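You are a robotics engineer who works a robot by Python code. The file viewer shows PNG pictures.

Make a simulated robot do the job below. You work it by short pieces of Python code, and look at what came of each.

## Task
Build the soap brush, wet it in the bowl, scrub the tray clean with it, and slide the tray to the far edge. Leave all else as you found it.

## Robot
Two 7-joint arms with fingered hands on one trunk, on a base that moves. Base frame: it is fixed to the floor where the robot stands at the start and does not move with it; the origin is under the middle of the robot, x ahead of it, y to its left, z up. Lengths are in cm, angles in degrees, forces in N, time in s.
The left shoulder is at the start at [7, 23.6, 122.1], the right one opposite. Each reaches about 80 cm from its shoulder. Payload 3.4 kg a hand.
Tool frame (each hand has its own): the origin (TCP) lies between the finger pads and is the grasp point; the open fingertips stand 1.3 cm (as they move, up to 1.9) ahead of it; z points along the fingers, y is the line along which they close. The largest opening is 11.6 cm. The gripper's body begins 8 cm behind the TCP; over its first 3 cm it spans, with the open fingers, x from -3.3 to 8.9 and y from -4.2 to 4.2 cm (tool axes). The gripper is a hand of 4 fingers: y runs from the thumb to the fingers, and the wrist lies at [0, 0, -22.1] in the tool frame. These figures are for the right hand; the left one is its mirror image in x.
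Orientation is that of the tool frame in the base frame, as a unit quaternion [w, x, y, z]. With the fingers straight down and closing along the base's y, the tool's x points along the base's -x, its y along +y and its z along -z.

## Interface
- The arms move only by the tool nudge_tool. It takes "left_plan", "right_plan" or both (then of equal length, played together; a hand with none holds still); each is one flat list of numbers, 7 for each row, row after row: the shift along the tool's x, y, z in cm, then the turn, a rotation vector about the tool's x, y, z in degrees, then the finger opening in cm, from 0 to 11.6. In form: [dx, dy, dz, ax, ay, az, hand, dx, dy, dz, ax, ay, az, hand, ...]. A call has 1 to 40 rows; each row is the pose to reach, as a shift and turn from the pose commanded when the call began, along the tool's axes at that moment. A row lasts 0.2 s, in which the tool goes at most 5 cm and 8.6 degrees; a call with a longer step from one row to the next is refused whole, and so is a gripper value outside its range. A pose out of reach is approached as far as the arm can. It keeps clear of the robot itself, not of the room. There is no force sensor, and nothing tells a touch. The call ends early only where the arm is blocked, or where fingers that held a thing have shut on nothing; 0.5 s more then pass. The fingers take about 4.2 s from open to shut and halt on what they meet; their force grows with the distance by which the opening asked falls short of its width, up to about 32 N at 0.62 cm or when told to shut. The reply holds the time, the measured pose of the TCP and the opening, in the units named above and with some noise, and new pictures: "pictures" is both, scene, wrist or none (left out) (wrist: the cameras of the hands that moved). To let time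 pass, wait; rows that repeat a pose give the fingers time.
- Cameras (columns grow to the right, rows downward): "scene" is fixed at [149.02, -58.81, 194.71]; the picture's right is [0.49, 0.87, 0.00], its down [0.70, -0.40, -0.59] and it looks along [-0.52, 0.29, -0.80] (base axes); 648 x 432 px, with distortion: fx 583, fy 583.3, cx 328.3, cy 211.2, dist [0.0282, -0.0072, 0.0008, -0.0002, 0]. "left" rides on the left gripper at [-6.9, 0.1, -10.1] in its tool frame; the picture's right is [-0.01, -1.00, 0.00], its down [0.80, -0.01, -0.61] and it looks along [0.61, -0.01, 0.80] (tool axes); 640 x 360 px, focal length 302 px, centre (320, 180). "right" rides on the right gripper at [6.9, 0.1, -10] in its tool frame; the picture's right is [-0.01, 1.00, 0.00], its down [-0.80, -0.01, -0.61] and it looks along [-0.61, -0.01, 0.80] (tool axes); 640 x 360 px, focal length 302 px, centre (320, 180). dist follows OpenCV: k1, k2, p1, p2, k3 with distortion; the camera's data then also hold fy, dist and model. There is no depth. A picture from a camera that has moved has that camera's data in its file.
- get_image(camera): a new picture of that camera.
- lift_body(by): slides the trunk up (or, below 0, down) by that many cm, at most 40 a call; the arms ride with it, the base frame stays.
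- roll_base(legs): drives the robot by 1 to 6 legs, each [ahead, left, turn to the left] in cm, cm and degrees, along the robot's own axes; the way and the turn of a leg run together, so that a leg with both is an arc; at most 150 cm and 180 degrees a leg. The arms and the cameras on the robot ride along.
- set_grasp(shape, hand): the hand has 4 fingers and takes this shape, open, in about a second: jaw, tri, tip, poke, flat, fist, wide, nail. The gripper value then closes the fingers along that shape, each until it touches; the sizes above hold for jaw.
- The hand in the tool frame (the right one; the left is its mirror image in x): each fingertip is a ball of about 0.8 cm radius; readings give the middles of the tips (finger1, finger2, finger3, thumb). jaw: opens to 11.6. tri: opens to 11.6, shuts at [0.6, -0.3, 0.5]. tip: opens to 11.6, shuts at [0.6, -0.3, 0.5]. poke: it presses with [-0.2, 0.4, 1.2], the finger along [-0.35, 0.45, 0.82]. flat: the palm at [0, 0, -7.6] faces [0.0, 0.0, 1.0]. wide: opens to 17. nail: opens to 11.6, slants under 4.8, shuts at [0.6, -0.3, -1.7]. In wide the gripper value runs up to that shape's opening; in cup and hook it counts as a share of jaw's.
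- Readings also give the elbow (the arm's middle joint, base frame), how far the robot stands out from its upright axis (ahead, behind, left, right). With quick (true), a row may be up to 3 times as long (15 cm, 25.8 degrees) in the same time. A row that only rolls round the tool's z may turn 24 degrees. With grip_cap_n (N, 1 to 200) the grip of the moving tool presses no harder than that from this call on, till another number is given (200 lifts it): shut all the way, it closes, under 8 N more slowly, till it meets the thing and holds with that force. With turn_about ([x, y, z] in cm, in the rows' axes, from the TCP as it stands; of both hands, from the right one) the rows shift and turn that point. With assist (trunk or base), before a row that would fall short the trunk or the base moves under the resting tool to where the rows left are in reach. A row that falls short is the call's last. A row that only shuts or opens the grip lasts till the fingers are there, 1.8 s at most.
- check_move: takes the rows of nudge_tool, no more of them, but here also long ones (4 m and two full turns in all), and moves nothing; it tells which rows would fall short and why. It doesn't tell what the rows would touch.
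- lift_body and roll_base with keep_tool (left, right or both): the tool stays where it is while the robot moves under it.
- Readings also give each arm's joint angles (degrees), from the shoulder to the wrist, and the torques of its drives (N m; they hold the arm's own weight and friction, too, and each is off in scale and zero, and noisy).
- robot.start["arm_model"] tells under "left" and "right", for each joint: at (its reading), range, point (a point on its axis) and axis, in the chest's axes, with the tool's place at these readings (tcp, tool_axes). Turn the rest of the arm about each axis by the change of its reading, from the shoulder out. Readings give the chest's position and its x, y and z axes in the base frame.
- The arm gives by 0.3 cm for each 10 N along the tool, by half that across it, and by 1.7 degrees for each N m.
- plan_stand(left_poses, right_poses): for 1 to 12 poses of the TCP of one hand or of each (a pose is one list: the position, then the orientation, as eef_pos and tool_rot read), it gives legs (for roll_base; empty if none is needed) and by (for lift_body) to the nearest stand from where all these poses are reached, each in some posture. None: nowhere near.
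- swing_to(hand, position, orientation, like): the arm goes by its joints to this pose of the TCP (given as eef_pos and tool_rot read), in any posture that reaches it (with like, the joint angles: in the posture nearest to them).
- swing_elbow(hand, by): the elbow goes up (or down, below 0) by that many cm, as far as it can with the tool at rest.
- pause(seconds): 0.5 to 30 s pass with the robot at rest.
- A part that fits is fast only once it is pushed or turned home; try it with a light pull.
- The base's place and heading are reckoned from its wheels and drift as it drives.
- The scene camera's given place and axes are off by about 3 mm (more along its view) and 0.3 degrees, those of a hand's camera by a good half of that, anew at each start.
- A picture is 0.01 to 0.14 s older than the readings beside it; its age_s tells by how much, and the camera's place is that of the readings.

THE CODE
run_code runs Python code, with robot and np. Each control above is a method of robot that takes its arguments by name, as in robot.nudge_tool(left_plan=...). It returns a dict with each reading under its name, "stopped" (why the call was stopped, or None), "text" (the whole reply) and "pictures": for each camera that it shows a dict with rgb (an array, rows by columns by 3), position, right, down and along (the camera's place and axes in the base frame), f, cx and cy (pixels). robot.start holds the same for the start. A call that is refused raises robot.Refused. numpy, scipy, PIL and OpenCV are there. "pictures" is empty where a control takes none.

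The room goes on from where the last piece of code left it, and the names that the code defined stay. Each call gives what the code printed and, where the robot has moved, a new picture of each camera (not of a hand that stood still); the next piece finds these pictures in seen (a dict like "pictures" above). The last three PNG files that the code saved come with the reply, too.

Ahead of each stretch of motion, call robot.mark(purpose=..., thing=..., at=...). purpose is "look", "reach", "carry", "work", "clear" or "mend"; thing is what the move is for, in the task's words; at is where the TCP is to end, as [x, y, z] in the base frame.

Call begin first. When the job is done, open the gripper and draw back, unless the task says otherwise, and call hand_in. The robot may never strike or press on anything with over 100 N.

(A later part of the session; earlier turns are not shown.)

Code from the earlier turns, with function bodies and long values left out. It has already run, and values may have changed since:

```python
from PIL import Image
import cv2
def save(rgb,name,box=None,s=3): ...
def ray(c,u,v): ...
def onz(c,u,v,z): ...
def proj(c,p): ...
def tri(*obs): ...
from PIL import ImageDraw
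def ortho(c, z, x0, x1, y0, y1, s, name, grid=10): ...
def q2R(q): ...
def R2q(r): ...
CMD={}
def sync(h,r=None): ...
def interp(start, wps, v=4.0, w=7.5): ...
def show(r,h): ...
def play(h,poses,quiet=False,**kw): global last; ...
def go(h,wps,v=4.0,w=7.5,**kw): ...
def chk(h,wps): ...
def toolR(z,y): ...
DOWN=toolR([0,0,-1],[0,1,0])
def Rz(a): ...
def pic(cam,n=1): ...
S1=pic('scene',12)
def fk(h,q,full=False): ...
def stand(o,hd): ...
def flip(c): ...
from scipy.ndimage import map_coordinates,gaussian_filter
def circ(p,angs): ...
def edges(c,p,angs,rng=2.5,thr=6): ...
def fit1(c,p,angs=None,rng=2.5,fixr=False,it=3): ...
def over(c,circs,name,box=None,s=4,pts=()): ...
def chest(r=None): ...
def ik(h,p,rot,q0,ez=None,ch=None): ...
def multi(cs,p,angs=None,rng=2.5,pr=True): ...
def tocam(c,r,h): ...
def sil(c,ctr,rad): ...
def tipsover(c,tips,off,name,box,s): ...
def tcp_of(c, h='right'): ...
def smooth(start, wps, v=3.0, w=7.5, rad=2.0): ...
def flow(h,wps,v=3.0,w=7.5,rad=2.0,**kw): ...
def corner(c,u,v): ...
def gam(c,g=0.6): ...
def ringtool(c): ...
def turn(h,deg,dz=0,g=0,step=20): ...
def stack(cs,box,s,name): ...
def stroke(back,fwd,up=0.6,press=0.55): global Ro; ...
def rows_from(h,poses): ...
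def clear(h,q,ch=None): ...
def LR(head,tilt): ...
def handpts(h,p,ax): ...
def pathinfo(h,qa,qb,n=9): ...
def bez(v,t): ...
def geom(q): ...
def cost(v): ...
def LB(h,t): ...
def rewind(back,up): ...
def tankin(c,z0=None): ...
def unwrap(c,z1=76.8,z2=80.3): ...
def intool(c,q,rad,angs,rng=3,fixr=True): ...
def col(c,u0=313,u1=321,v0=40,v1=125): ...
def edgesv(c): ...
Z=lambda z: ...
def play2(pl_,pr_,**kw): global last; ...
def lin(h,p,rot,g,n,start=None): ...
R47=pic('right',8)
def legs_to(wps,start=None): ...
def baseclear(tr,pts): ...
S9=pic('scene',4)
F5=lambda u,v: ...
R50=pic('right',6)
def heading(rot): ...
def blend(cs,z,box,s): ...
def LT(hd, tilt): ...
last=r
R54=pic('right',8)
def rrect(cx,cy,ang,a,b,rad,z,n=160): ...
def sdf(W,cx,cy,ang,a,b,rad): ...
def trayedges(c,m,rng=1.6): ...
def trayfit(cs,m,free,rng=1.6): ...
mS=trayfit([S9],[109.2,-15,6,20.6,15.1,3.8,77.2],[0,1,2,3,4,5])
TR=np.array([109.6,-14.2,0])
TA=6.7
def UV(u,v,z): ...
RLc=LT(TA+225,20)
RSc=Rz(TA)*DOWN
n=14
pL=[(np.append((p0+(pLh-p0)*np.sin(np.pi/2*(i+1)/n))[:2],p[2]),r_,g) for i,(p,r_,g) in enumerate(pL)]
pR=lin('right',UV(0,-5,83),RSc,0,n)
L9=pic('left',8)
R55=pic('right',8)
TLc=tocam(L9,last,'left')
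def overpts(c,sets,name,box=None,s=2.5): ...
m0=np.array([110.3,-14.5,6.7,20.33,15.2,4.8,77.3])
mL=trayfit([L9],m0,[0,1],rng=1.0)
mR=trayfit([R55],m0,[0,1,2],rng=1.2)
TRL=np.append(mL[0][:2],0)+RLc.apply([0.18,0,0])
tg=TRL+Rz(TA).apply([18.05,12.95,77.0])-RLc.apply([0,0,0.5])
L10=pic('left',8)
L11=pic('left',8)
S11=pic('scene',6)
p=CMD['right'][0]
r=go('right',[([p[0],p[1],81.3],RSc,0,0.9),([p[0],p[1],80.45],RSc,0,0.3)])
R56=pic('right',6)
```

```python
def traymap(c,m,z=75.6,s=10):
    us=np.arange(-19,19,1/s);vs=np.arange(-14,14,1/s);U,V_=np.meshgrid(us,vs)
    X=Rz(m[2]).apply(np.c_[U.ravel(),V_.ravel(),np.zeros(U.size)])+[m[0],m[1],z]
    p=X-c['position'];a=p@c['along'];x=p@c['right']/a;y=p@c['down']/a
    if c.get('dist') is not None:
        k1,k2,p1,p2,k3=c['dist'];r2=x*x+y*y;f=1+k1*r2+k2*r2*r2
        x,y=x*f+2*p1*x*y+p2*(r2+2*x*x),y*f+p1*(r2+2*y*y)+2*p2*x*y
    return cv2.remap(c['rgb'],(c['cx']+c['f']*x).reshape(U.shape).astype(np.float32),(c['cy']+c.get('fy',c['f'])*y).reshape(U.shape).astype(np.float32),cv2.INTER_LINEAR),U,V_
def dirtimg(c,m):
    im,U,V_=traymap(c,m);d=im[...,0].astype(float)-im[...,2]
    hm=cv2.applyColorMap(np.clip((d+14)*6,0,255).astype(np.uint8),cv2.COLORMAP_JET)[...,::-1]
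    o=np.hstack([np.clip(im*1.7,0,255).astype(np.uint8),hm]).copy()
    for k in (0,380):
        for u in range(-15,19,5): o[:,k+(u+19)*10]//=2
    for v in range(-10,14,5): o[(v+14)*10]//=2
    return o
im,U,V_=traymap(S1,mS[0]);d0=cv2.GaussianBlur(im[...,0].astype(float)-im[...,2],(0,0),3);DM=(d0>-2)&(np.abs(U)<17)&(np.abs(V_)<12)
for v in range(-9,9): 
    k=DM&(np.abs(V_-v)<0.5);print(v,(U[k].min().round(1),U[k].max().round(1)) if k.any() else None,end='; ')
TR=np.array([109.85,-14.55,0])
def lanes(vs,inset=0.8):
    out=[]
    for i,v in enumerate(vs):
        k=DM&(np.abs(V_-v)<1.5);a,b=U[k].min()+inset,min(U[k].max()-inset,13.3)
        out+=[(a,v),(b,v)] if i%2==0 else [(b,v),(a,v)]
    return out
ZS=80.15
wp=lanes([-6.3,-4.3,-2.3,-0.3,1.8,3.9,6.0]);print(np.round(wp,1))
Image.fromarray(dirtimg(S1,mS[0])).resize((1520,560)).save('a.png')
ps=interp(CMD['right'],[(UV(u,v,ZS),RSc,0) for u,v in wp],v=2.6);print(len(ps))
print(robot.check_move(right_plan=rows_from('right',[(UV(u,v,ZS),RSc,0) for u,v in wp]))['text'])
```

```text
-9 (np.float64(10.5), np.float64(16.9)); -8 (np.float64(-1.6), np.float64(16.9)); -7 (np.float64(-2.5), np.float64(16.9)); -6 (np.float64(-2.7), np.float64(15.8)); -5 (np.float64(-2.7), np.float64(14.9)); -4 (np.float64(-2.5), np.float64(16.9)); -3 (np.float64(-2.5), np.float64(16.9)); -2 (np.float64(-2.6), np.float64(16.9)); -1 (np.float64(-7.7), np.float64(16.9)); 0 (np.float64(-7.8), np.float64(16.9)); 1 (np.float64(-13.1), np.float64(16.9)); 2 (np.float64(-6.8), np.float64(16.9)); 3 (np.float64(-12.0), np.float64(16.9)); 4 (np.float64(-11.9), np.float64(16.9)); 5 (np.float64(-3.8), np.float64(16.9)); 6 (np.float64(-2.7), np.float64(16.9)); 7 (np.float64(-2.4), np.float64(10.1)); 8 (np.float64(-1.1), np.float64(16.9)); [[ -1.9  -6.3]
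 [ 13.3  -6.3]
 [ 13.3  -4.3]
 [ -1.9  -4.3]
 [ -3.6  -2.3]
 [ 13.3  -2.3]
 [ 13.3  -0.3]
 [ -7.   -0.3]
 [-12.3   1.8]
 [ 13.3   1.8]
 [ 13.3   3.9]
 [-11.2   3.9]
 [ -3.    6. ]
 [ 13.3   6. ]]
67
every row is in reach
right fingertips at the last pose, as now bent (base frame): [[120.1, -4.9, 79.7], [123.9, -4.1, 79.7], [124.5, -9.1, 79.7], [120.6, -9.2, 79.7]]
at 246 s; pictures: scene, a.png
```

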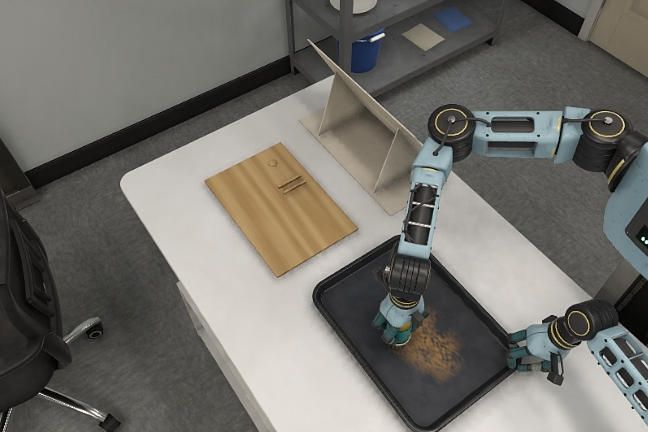

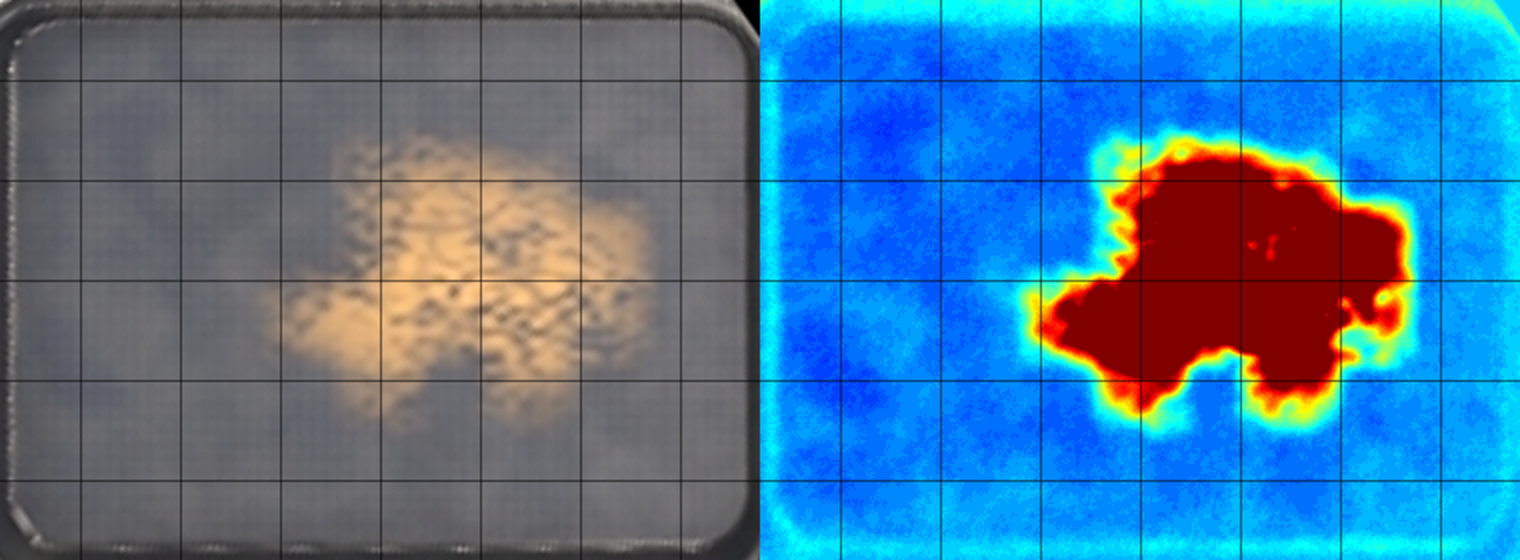

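```python
LN=[(-6.3,-1.8,8.5),(-4.3,-1.8,12.4),(-2.3,-1.8,13),(-0.3,-5.3,13),(1.7,-5.3,12.8),(3.7,-5,11.8),(6.1,-1.5,9.2)]
wp=[]
for i,(v,a,b) in enumerate(LN): wp+=[(b,v),(a,v)] if i%2==0 else [(a,v),(b,v)]
wp=[(0,-5.5)]+wp
ps=interp(CMD['right'],[(UV(u,v,ZS),RSc,0) for u,v in wp],v=2.6)
r=play('right',ps[:22]);print(r['right_fingertips']);show(r,'left')
S12=pic('scene',4);mm=trayfit([S12],mS[0],[0,1,2]);print(mm)
if not r['stopped'] and abs(mm[0][2]-5.6)<2 and np.linalg.norm(mm[0][:2]-mS[0][:2])<1:
    r=play('right',ps[22:]);print(r['right_fingertips'])
    S12=pic('scene',6);mm=trayfit([S12],mS[0],[0,1,2]);print(mm)
L12=pic('left',6)
Image.fromarray(np.vstack([dirtimg(S12,mm[0]),dirtimg(L12,[110.4,-14.6,6.7])])).resize((1520,1120)).save('a.png')
```

```text
t 251.1 stopped None right [110.77 -16.37  80.44] [0.002, -0.058, 0.998, -0.001] open 3.44 q [80.2, 54.5, -97.3, 98.8, 81.8, -75.6, -134.3] tau [9.1, 2.65, 3.63, 0.35, -0.32, -0.18, 0.0] elbow [89.07, 3.9, 110.4]
[[1.88, 2.19, 0.35], [-1.93, 2.46, 0.44], [-1.87, -2.49, 0.46], [1.9, -2.21, 0.41]]
t 251.1 stopped None left [126.84   0.34  77.33] [-0.053, 0.324, 0.93, -0.166] open 1.46 q [60.7, 15.7, -97.0, 114.8, -139.2, 78.4, 57.8] tau [8.11, -0.85, 5.68, 2.98, 0.1, -0.26, -0.02] elbow [161.96, 6.68, 100.36]
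(array([109.14, -14.91,   5.68,  20.33,  15.2 ,   4.8 ,  77.2 ]), [101], 0.014)
t 258.5 stopped None right [107.76  -8.62  80.15] [0.001, -0.058, 0.998, 0.0] open 3.44 q [79.4, 69.9, -100.0, 119.0, 76.8, -74.3, -128.7] tau [8.47, 2.5, 5.4, 1.05, -0.19, -0.06, 0.0] elbow [84.32, 9.52, 111.27]
[[1.88, 2.19, 0.35], [-1.93, 2.46, 0.44], [-1.94, -2.66, 0.4], [1.9, -2.21, 0.41]]
(array([108.99, -14.88,   5.66,  20.33,  15.2 ,   4.8 ,  77.2 ]), [102], 0.019)
at 259 s; pictures: scene, right, left, a.png
```

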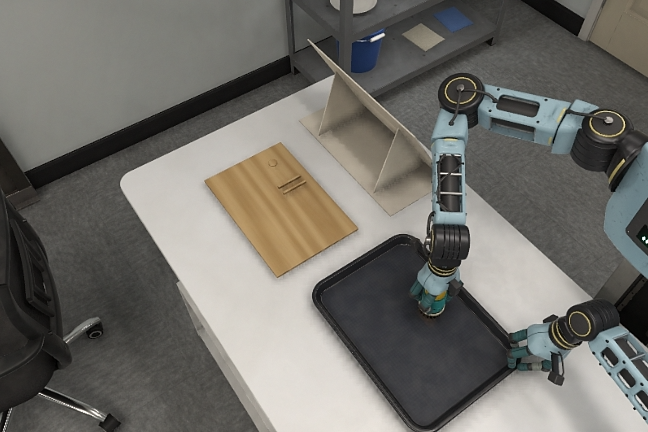

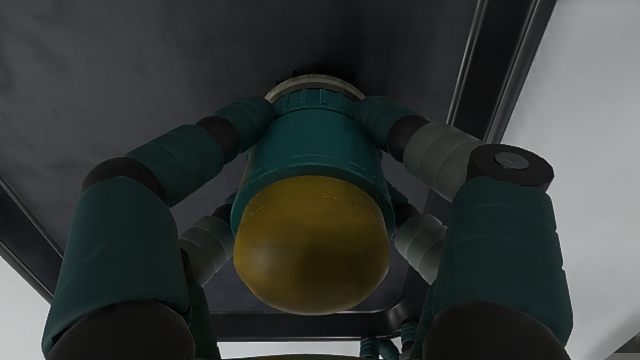

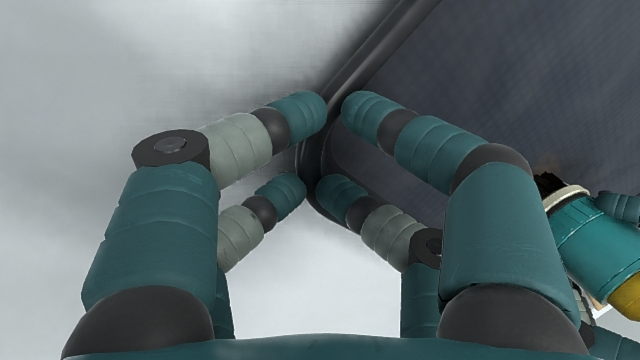

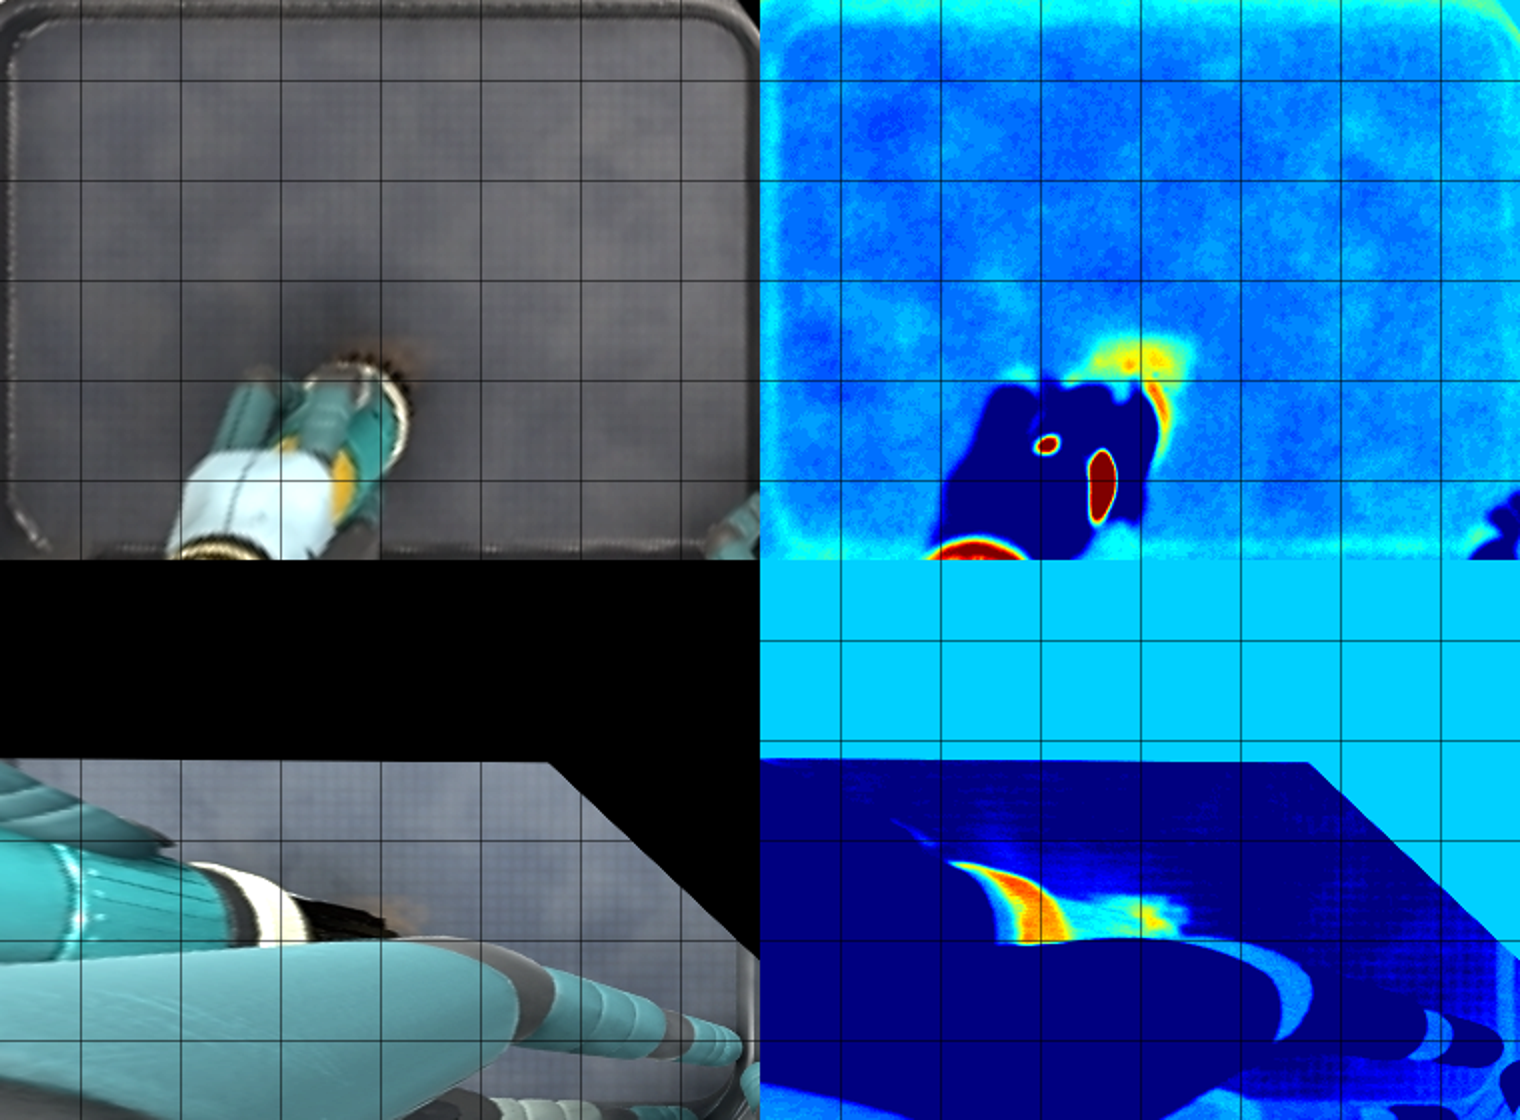

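```python
wp=[(-2.5,6.3,79.85),(8,6.3,79.87),(8,4.4,79.9),(-4.5,4.4,79.85),(-4.8,2.6,79.88),(7,2.6,79.95)]
r=play('right',interp(CMD['right'],[(UV(*w_),RSc,0) for w_ in wp],v=2.4))
p=CMD['right'][0]
robot.mark(purpose="carry",thing="soap brush off the tray",at=(p+[0,0,8]).tolist())
S13=pic('scene',8);mm=trayfit([S13],mS[0],[0,1,2]);print(mm)
R57=pic('right',6)
Image.fromarray(dirtimg(S13,mm[0])).resize((1520,560)).save('a.png')
save(gam(R57,.6),'b.png',(0,0,640,200),2.5)
```

```text
t 263.0 stopped None right [116.22 -10.87  80.37] [0.0, -0.058, 0.998, -0.001] open 3.45 q [80.1, 51.8, -98.9, 110.4, 78.1, -76.6, -119.4] tau [6.17, -0.06, 3.2, 1.15, 0.22, 0.72, 0.05] elbow [90.15, 3.36, 110.19]
(array([108.93, -14.94,   5.7 ,  20.33,  15.2 ,   4.8 ,  77.2 ]), [100], 0.019)
at 263 s; pictures: scene, right, a.png, b.png
```

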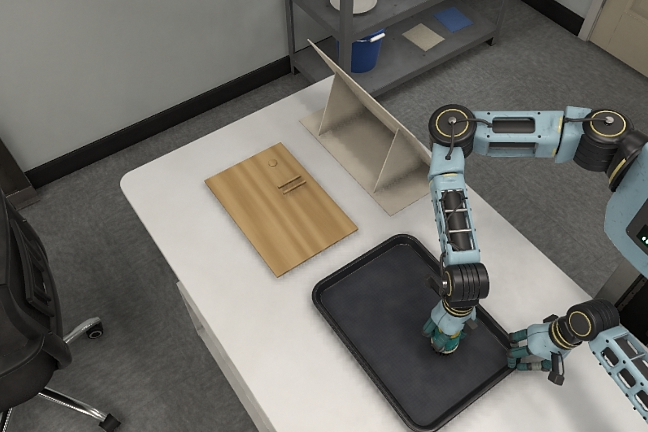

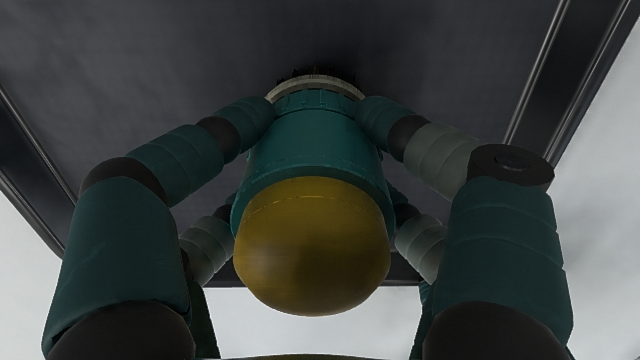

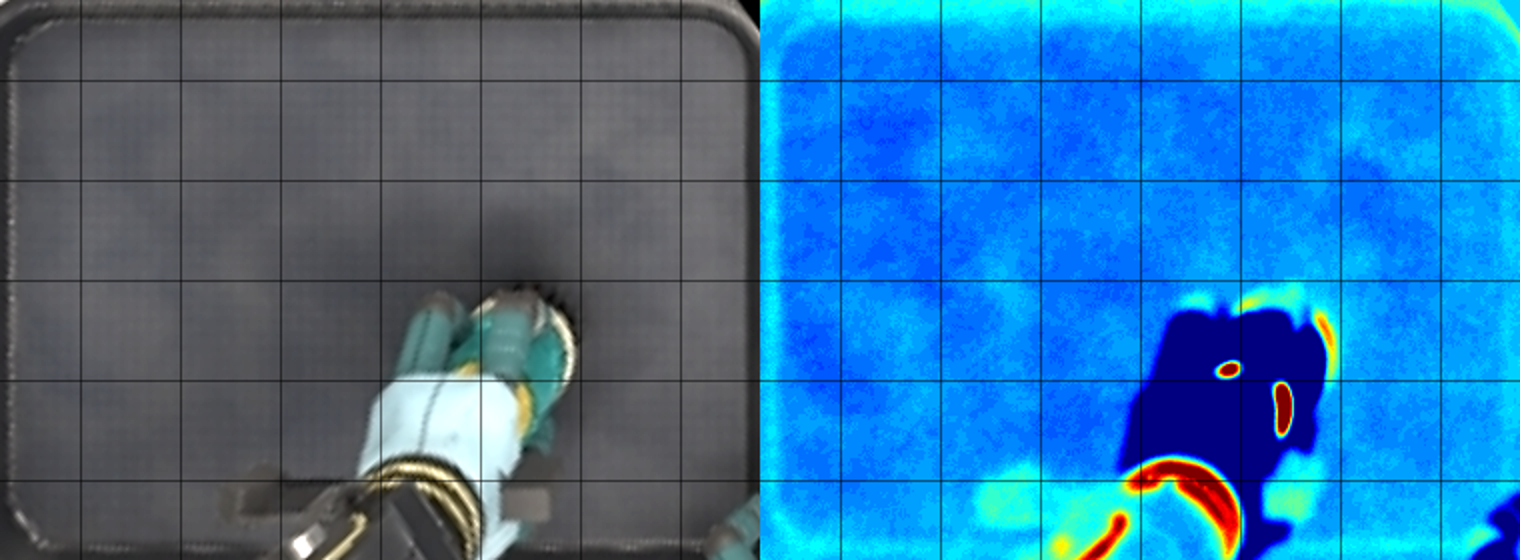

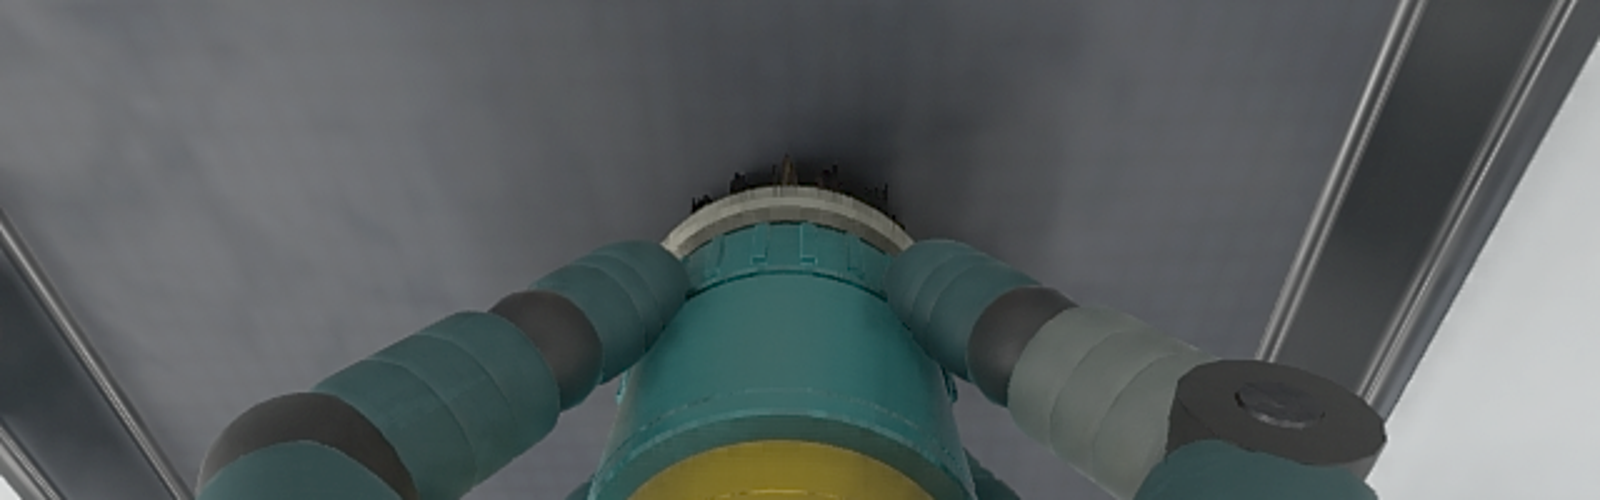

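```python
def edgeline(c,m,z,us,v0=-38,rng=4):
    out=[]
    for u in us:
        vs=np.linspace(v0+rng,v0-rng,161);X=Rz(m[2]).apply(np.c_[np.full(161,u),vs,np.zeros(161)])+[m[0],m[1],z];uv=proj(c,X)
        if uv.min()<1 or uv[:,0].max()>c['rgb'].shape[1]-2 or uv[:,1].max()>c['rgb'].shape[0]-2: continue
        pr=map_coordinates(c['rgb'].astype(float).min(2),[uv[:,1],uv[:,0]],order=1);sat=map_coordinates(c['rgb'][...,1].astype(float)-c['rgb'][...,0],[uv[:,1],uv[:,0]],order=1)
        if pr[0]<130 or sat.max()>10: continue
        j=np.where(pr<pr[:10].mean()-22)[0]
        if len(j): out.append((u,vs[j[0]]))
    return np.array(out)
e=edgeline(S13,mm[0],75.1,np.arange(-70,10,6));print(e.T);print(np.polyfit(e[:,0],e[:,1],1)*[57.3,1])
for n_,c_,m_ in (('R54',R54,[109.26,-14.51,6.93]),('R50',R50,[109.45,-14.49,6.59])):
    e=edgeline(c_,m_,75.3,np.arange(-40,45,4));print(n_,e.T)
c,A=chest();ch=(c+[0,0,8],A);RP=Rz(TA-90)*DOWN;qq=np.array(last['right_joint angles']);qq[6]=-90
for P_ in ([77.5,-18,88],[77.5,-18,81.2],UV(-11,17.9,77.4),UV(-11,-3,77.4)):
    for ez in (120,116,112):
        q_,e_,el=ik('right',P_,RP,qq,ez,ch);print(np.round(P_),q_.round(),e_,el.round(),clear('right',q_,ch)[0].round(1))
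print(ik('left',CMD['left'][0]+Rz(TA).apply([0,-21,0]),RLc,np.array(last['left_joint angles']),None,ch))
```

```text
[[-70.   -64.   -58.   -52.   -46.   -40.   -34.   -28.   -22.   -16.
  -10.    -4.  ]
 [-36.65 -36.65 -36.6  -36.6  -36.6  -36.55 -36.5  -36.45 -36.45 -36.45
  -36.45 -36.45]]
[  0.21 -36.4 ]
R54 [[ 16.    36.    40.  ]
 [-35.3  -36.35 -36.35]]
R50 [[-24.   -20.    16.  ]
 [-36.6  -36.65 -36.45]]
[ 78. -18.  88.] [  84.   71. -107.   59.  100.  -70. -104.] 0.0 [ 84.  10. 120.] [20.7 15.1 19.8]
[ 78. -18.  88.] [  54.   70.  -61.   59.   83.  -79. -104.] 0.0 [ 84.  11. 116.] [17.9 13.  19.8]
[ 78. -18.  88.] [  35.   63.  -27.   59.   65.  -88. -107.] 0.0 [ 85.  11. 112.] [15.2 10.6 19.8]
[ 78. -18.  81.] [  90.   59. -142.   48.  130.  -54. -114.] 0.0 [ 87.   6. 120.] [20.1 13.4 19.8]
[ 78. -18.  81.] [  66.   65.  -94.   48.  100.  -64. -108.] 0.0 [ 86.   8. 116.] [17.  10.9 19.8]
[ 78. -18.  81.] [  43.   61.  -50.   48.   76.  -74. -109.] 0.0 [ 86.  10. 112.] [14.7  8.7 19.8]
[97.  2. 77.] [  71.   89. -119.  121.   60.  -51.  -46.] 0.0 [ 81.  18. 120.] [24.5 13.5 16.8]
[97.  2. 77.] [ 27.  89. -74. 122.  60. -52. -47.] 0.0 [ 81.  19. 119.] [24.5 13.5 16.8]
[97.  2. 77.] [-39.  67.   2. 122.  53. -69. -60.] 0.0 [ 82.  26. 112.] [25.7 14.2 16.8]
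[ 99. -19.  77.] [  90.   48. -135.   76.  104.  -47.  -68.] 0.0 [ 91.   2. 120.] [21.6 19.4 28.5]
[ 99. -19.  77.] [  74.   55. -108.   76.   88.  -57.  -67.] 0.0 [ 89.   5. 116.] [17.4 16.1 28.5]
[ 99. -19.  77.] [ 55.  55. -80.  76.  75. -67. -68.] 0.0 [ 89.   7. 112.] [14.6 13.5 28.5]
(array([  58.85,   -0.34,  -87.64,   52.93, -121.75,   54.17,   13.66]), 0.0, array([154.3 ,   6.02, 107.89]))
at 263 s; pictures: none, as the robot has not moved
```

```python
robot.mark(purpose="carry",thing="soap brush back to its board",at=[77.8,-18,81.2])
r=robot.lift_body(by=8,keep_tool='left');last=r;show(r,'right');show(r,'left');print(r['chest position'])
CMD['right'][0]=CMD['right'][0]+[0,0,8]
if np.linalg.norm(CMD['right'][0]-r['right_eef_pos'])>0.35: sync('right')
ps=lin('right',[84,-18,87],RP,0,12)
print(robot.check_move(right_plan=rows_from('right',ps+[(np.array([78,-18,86]),RP,0),(np.array([78,-18,81.2]),RP,0)]))['text'])
if not r['stopped']:
    r=play('right',ps);print(clear('right',r['right_joint angles'])[0])
    R58=pic('right',4);S14=pic('scene',10);mm=trayfit([S14],mS[0],[0,1,2]);print(mm)
    Image.fromarray(dirtimg(S14,mm[0])).resize((1520,560)).save('a.png')
    ortho(R58,76.3,60,100,-40,-5,20,'b.png',5)
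```

```text
t 265.1 stopped None right [116.27 -11.    87.86] [0.0, -0.058, 0.998, -0.001] open 3.45 q [79.4, 51.5, -99.0, 110.3, 77.4, -76.2, -119.1] tau [11.6, 1.82, 6.03, 1.31, -0.02, 0.07, 0.03] elbow [90.2, 2.94, 117.85]
t 265.1 stopped None left [126.84   0.45  77.85] [-0.058, 0.323, 0.93, -0.166] open 1.45 q [55.0, 14.6, -103.2, 104.4, -146.2, 67.9, 57.3] tau [5.75, 0.26, 2.96, 1.86, 0.2, -0.04, -0.12] elbow [161.15, 8.4, 105.81]
[130.22, 33.58, 121.83]
every row is in reach
right fingertips at the last pose, as now bent (base frame): [[79.8, -15.6, 80.7], [80.6, -19.3, 80.7], [75.6, -19.9, 80.7], [75.4, -16.1, 80.8]]
t 269.2 stopped None right [ 83.88 -17.7   86.88] [0.0, 0.665, 0.747, 0.002] open 3.45 q [75.5, 73.9, -94.7, 73.8, 91.5, -71.2, -90.2] tau [9.21, 3.66, 5.74, -0.02, -0.02, 0.09, 0.02] elbow [83.56, 11.02, 118.69]
[20.15 14.24 20.08]
(array([108.91, -14.95,   5.73,  20.33,  15.2 ,   4.8 ,  77.2 ]), [112], 0.019)
at 269 s; pictures: scene, right, a.png, b.png
```

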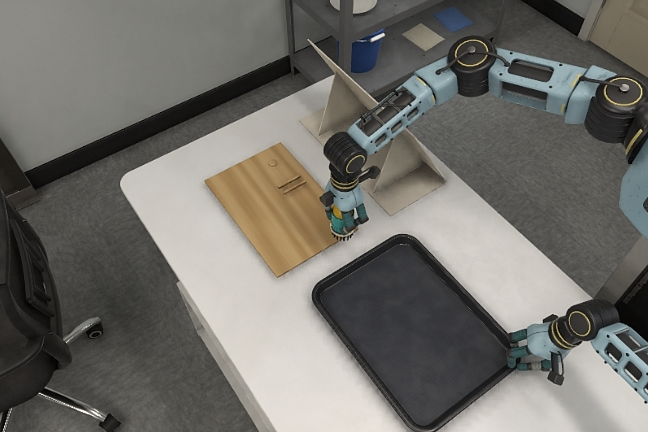

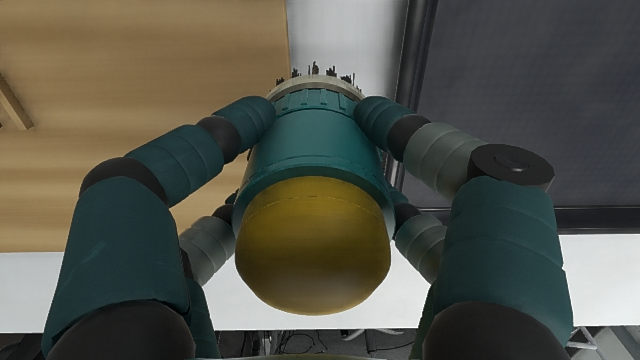

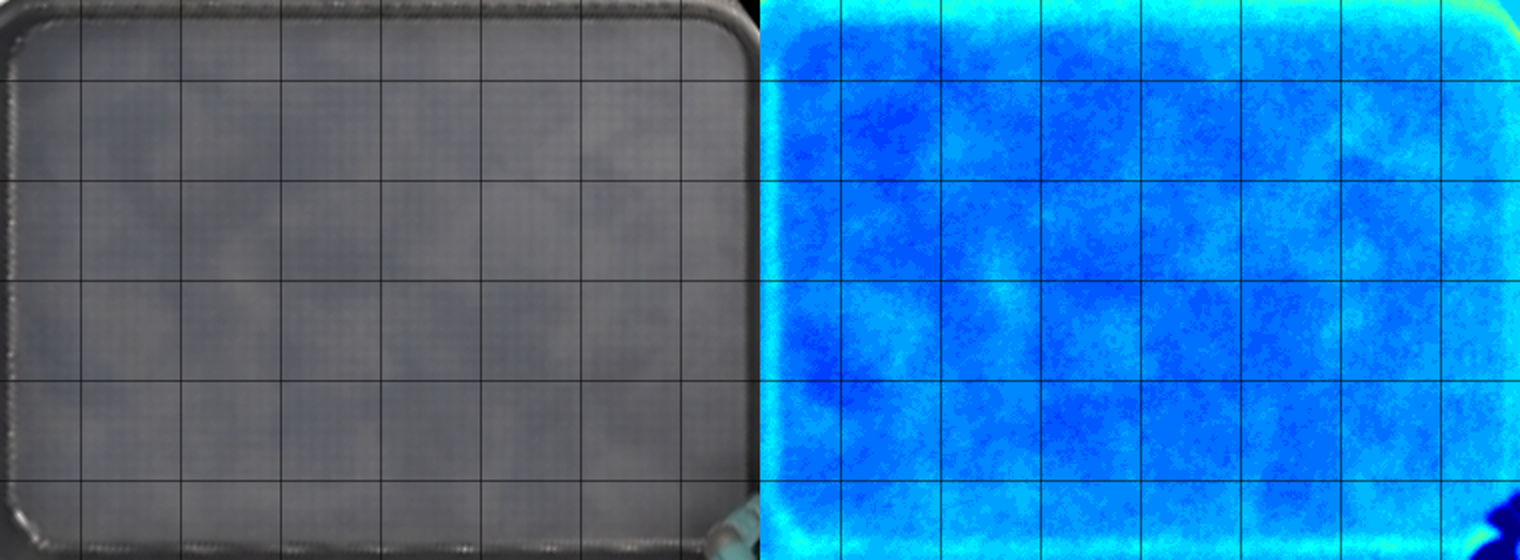

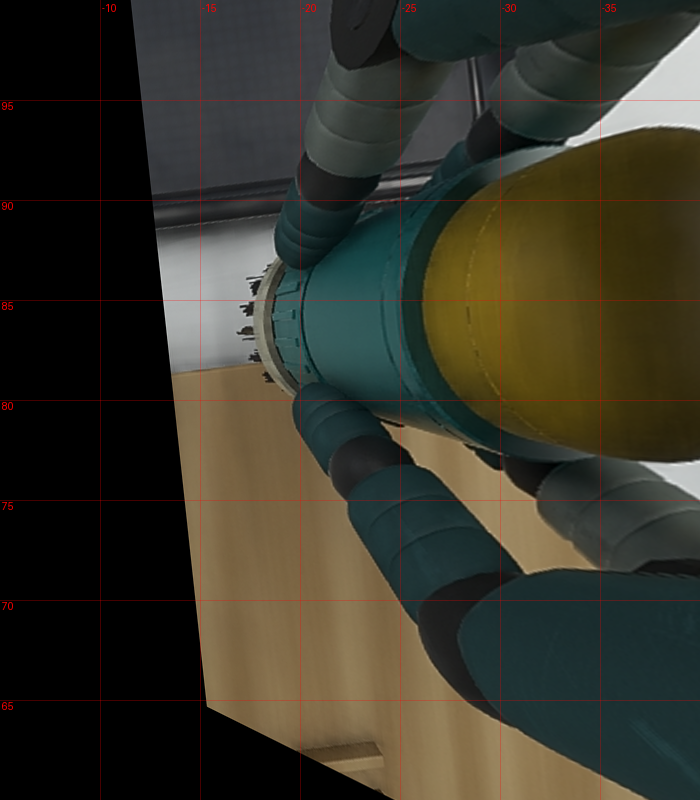

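```python
r=flow('right',[([77.4,-18,85.5],RP,0),([77.4,-18,82.6],RP,0)],v=1.8,rad=1.2,quiet=False)
r=go('right',[([77.4,-18,81.35],RP,0,0.35)]);print(clear('right',r['right_joint angles'])[0])
R59=pic('right',4);print(tcp_of(R59)[0])
stack([R47,R59],(220,30,420,130),5,'a.png')
```

```text
t 271.1 stopped None right [ 77.28 -17.7   82.49] [0.0, 0.665, 0.747, 0.003] open 3.45 q [69.4, 67.6, -96.1, 52.6, 99.7, -65.5, -106.8] tau [9.3, 4.31, 4.81, -0.77, -0.13, 0.19, 0.06] elbow [85.33, 9.28, 117.31]
t 272.5 stopped None right [ 77.29 -17.84  81.24] [0.0, 0.665, 0.747, 0.002] open 3.45 q [67.5, 65.9, -95.8, 50.0, 100.6, -64.2, -107.9] tau [9.71, 5.3, 4.32, -0.64, -0.07, 0.09, 0.04] elbow [85.56, 8.48, 116.29]
[17.18 10.87 19.57]
[ 77.2  -17.86  81.38]
at 272 s; pictures: scene, right, a.png
```

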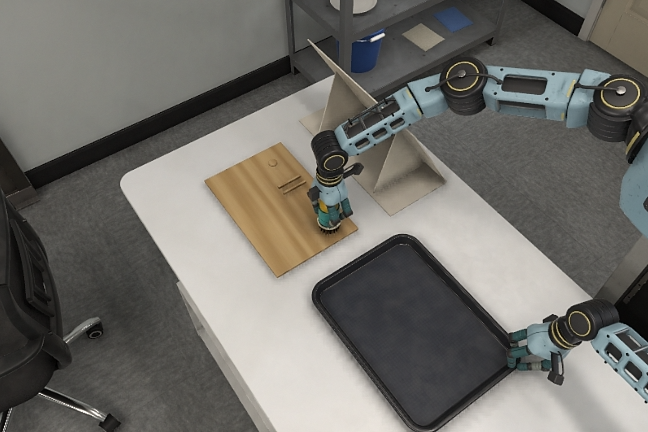

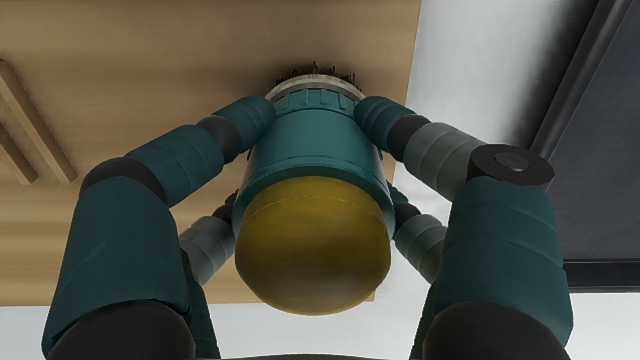

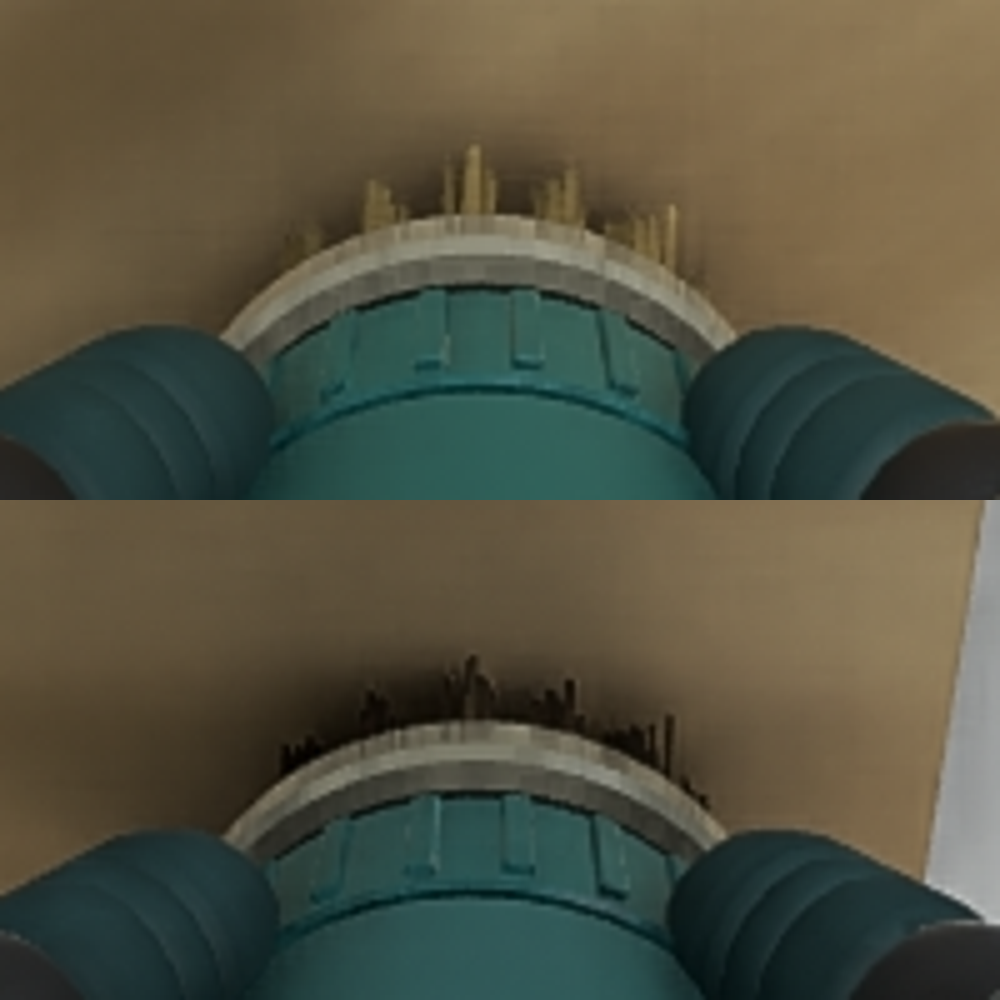

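```python
p=np.array([77.4,-18,81.15])
r=play('right',[(p,RP,0)])
robot.mark(purpose="clear",thing="soap brush",at=[77.4,-18,90.5])
r=play('right',[(p,RP,6.6)]+[(p+[0,0,z],RP,6.6) for z in (1.5,4,6.5,9)])
tg=UV(-9,18.6,77.6)
ps=smooth(CMD['right'],[([85,-13,90.5],RP,6.6),(tg+[0,0,6],RP,6.6),(tg,RP,6.6)],v=2.6,rad=2)
t=robot.check_move(right_plan=rows_from('right',ps+[(UV(-9,v,77.6),RP,6.6) for v in (14,10,6,2,-3)]))['text'];print(t)
if t.startswith('every'):
    robot.mark(purpose="reach",thing="tray's near rim",at=tg.tolist())
    r=play('right',ps);print(clear('right',r['right_joint angles'])[0]);show(r,'left')
    R60=pic('right',6);p60,r60=tcp_of(R60);print(p60)
    m0=np.array([109.6,-14.6,6.9,20.33,15.2,4.8,77.3]);mR=trayfit([R60],m0,[1],rng=1.0);print(mR)
    overpts(R60,[rrect(*mR[0])],'a.png')
```

```text
t 273.4 stopped None right [ 77.27 -17.74  81.17] [0.001, 0.665, 0.747, 0.002] open 3.45 q [67.2, 65.7, -95.7, 49.4, 100.8, -64.0, -108.3] tau [8.73, 4.73, 3.89, -0.78, -0.09, 0.2, 0.02] elbow [85.35, 8.74, 116.47]
t 275.8 stopped None right [ 77.17 -17.81  89.98] [0.0, 0.665, 0.747, 0.001] open 6.59 q [76.8, 74.7, -91.5, 62.3, 93.6, -75.8, -102.7] tau [9.44, 3.04, 5.44, -0.23, 0.03, 0.03, 0.0] elbow [83.4, 11.32, 119.13]
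every row is in reach
right fingertips at the last pose, as now bent (base frame): [[105.1, -16.0, 77.1], [105.5, -19.7, 77.1], [97.3, -20.7, 77.1], [96.8, -16.9, 77.0]]
t 279.4 stopped None right [98.67  3.14 77.52] [0.0, 0.665, 0.747, 0.001] open 6.59 q [62.1, 88.1, -110.9, 125.4, 55.9, -52.8, -40.8] tau [3.71, 4.57, 3.85, 1.92, -0.05, 0.19, 0.02] elbow [80.91, 17.8, 119.47]
[24.15 14.74 18.59]
t 279.4 stopped None left [126.82   0.45  77.85] [-0.059, 0.325, 0.929, -0.166] open 1.49 q [55.1, 14.6, -103.2, 104.4, -146.1, 67.8, 57.2] tau [5.61, -0.34, 2.81, 1.63, 0.35, -0.09, -0.16] elbow [161.24, 8.3, 105.82]
[98.51  3.09 77.72]
Traceback (most recent call last):
  File "code85", line 13, in <module>
    m0=np.array([109.6,-14.6,6.9,20.33,15.2,4.8,77.3]);mR=trayfit([R60],m0,[1],rng=1.0);print(mR)
                                                          ~~~~~~~^^^^^^^^^^^^^^^^^^^^^^
  File "code74", line 29, in trayfit
    s=least_squares(f,m[free],loss='soft_l1',f_scale=0.08);m[free]=s.x
  File "code74", line 28, in f
    mm=m.copy();mm[free]=x;W=O+D*((mm[6]-O[:,2])/D[:,2])[:,None];return sdf(W,*mm[:6])
                                         ~^^^^^
IndexError: too many indices for array: array is 1-dimensional, but 2 were indexed
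at 279 s; pictures: scene, right
```

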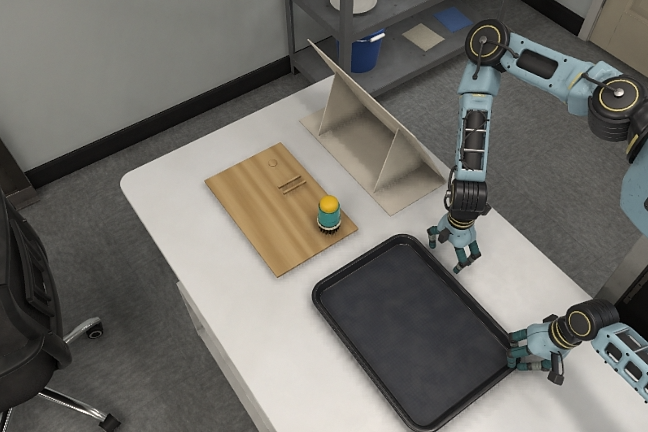

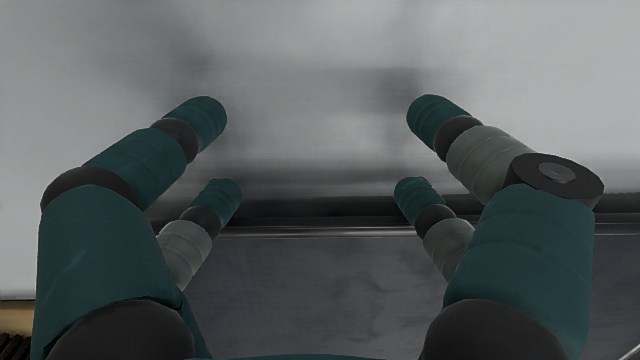

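```python
q=r60.inv().apply(onz(R60,320,220,77.1)-p60);print(q,[r60.inv().apply(onz(R60,320,v,z)-p60) for v,z in ((199,75.3),(226,77.4),(236,77.4))])
gap=float(np.clip(-q[0]-1.9-0.78,0.3,1.2));print(gap)
dv=Rz(TA+0.3).apply([0,-1,0])
pl0=CMD['left'][0].copy();pr0=CMD['right'][0]+dv*gap+[0,0,-.15]
ss=[0,0.5,1.3]+list(np.linspace(2.5,16.5,11))+[17.4,18]
pL=[(pl0+dv*s+[0,0,0.12+0.1*s/18],RLc,0) for s in ss];pR=[(pr0+dv*s,RP,6.6) for s in ss]
t=robot.check_move(left_plan=rows_from('left',pL+[(pl0+dv*21,RLc,0)]),right_plan=rows_from('right',pR+[(pr0+dv*21,RP,6.6)]))['text'];print(t)
if t.startswith('every'):
    robot.mark(purpose="work",thing="slide the tray to the far edge",at=(pr0+dv*20).tolist())
    r=play2(pL,pR)
    S15=pic('scene',6);m0=mm[0].copy();m0[:2]+=Rz(5.9).apply([0,-18,0])[:2];m2=trayfit([S15],m0,[0,1,2]);print(m2)
    def edgegap(m):
        X=rrect(*m);q=Rz(-5.7).apply(X-[108.93,-14.94,0]);g=q[:,1]-(-36.4+np.radians(0.21)*q[:,0]);return g[q[:,0]<-10].min().round(2),g[q[:,0]>10].min().round(2)
    print('gap to edge',edgegap(m2[0]))
```

```text
[-3.65  0.13  0.61] [array([-3.85,  0.13,  2.41]), array([-3.76,  0.12,  0.31]), array([-4.46,  0.12,  0.31])]
0.9681904061015156
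every row is in reach
left fingertips at the last pose, as now bent (base frame): [[131.2, -21.3, 76.9], [128.7, -18.3, 76.6], [127.6, -19.8, 77.4], [129.9, -22.8, 77.6]]
right fingertips at the last pose, as now bent (base frame): [[105.2, -16.3, 76.9], [105.7, -20.1, 76.9], [97.4, -21.1, 76.9], [97.0, -17.3, 76.8]]
t 283.2 stopped None left [129.07 -17.28  77.72] [-0.057, 0.324, 0.93, -0.164] open 1.46 q [61.3, 5.7, -94.0, 67.1, -123.1, 54.7, 24.7] tau [10.4, -0.46, 4.65, 1.25, -0.39, -0.25, -0.09] elbow [156.93, 5.84, 108.38]
t 283.2 stopped None right [100.97 -15.73  77.3 ] [0.0, 0.665, 0.747, 0.001] open 6.6 q [70.0, 59.6, -103.4, 86.9, 80.2, -59.1, -58.7] tau [10.95, 2.53, 5.38, 0.83, -0.13, 0.28, 0.08] elbow [87.35, 6.36, 115.55]
(array([110.76, -32.74,   5.91,  20.33,  15.2 ,   4.8 ,  77.2 ]), [73], 0.019)
gap to edge (np.float64(3.31), np.float64(3.31))
at 283 s; pictures: scene, right, left
```

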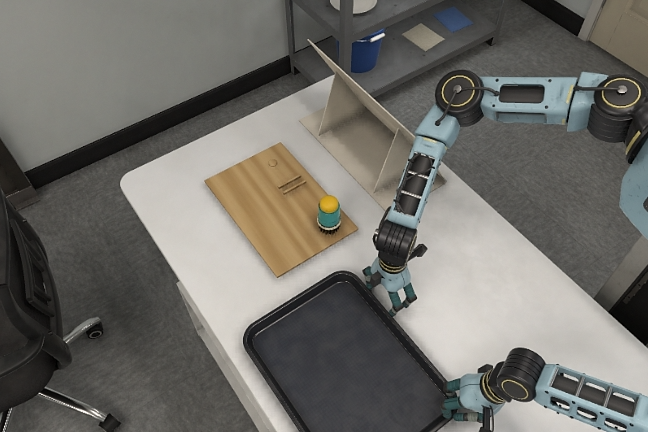

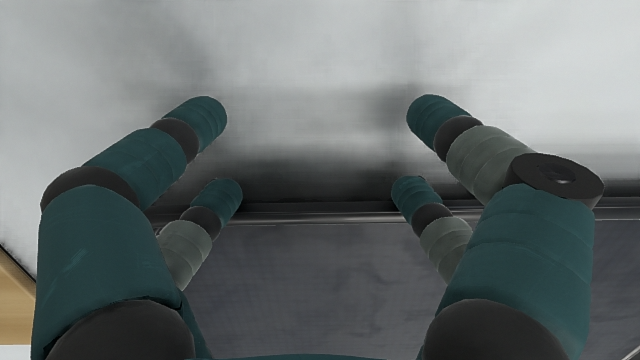

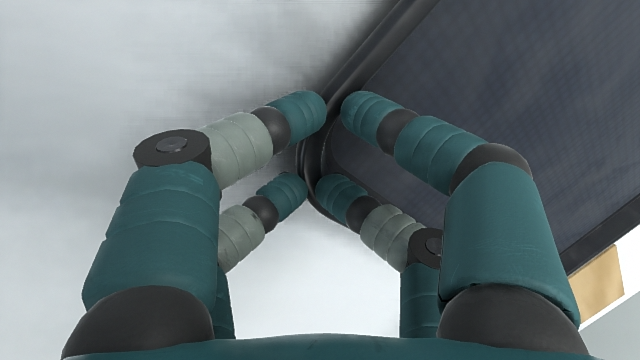

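```python
pl0=CMD['left'][0].copy();pr0=CMD['right'][0].copy()
ss=[0.7,1.4,2.0]
r=play2([(pl0+dv*s,RLc,0) for s in ss],[(pr0+dv*s,RP,6.6) for s in ss])
pl0=CMD['left'][0].copy();pr0=CMD['right'][0].copy()
robot.mark(purpose="clear",thing="tray",at=[136,0,95])
r=play('left',[(pl0+[0,0,0.0],RLc,3.0)])
back=-RLc.apply([0,0,1])
pL=[(pl0+back*s,RLc,3.0) for s in (1,2.5,4.5)];pL+=lin('left',[136,0,95],RLc,8,7,start=pL[-1])
pR=[(pr0-dv*a+[0,0,b],RP,6.6) for a,b in ((1,.3),(2,1.5),(3,3.5))];pR+=lin('right',[106,-8,93],RP,8,7,start=pR[-1])
r=play2(pL,pR)
S16=pic('scene',10);m0=m2[0].copy();m0[1]-=2;m3=trayfit([S16],m0,[0,1,2]);print(m3,'gap',edgegap(m3[0]))
R61=pic('right',6);L13=pic('left',6)
save(S16['rgb'],'a.png',None,2.3)
df=np.abs(S16['rgb'].astype(float)-S9['rgb']).max(2);save(np.clip(df*5,0,255).astype(np.uint8),'b.png',None,2)
save(gam({'rgb':flip(R61)},.7),'c.png',None,2)
```

```text
t 284.5 stopped None left [129.27 -19.36  77.76] [-0.057, 0.325, 0.93, -0.165] open 1.46 q [61.6, 3.1, -92.8, 60.2, -120.1, 53.5, 19.3] tau [10.16, 0.05, 4.0, 0.71, -0.42, -0.14, -0.12] elbow [156.0, 5.49, 108.8]
t 284.5 stopped None right [101.14 -17.53  77.21] [0.0, 0.665, 0.747, 0.001] open 6.62 q [69.7, 56.1, -102.2, 81.2, 82.2, -59.7, -61.5] tau [10.92, 2.54, 5.26, 0.72, -0.17, 0.3, 0.08] elbow [88.7, 5.37, 115.53]
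t 286.5 stopped None left [129.39 -19.31  77.47] [-0.055, 0.324, 0.93, -0.163] open 3.1 q [61.6, 3.1, -93.0, 60.2, -120.4, 53.6, 19.6] tau [12.4, -0.96, 5.61, 2.61, -0.07, -0.43, -0.07] elbow [156.0, 5.49, 108.8]
t 289.0 stopped None left [136.13  -0.03  94.97] [-0.055, 0.324, 0.93, -0.165] open 7.93 q [72.9, 37.2, -88.6, 134.7, -122.2, 80.9, 52.7] tau [8.85, 0.57, 6.21, 1.81, -0.19, -0.27, -0.15] elbow [171.37, 9.14, 115.14]
t 289.0 stopped None right [105.76  -7.88  92.86] [0.001, 0.665, 0.747, 0.002] open 7.88 q [85.0, 76.0, -97.8, 123.7, 81.9, -80.1, -41.5] tau [8.17, 0.79, 5.73, 0.61, 0.07, 0.02, -0.02] elbow [82.93, 11.63, 120.89]
(array([110.98, -34.8 ,   5.9 ,  20.33,  15.2 ,   4.8 ,  77.2 ]), [85], 0.029) gap (np.float64(1.24), np.float64(1.23))
at 289 s; pictures: scene, right, left, a.png, b.png, c.png
```

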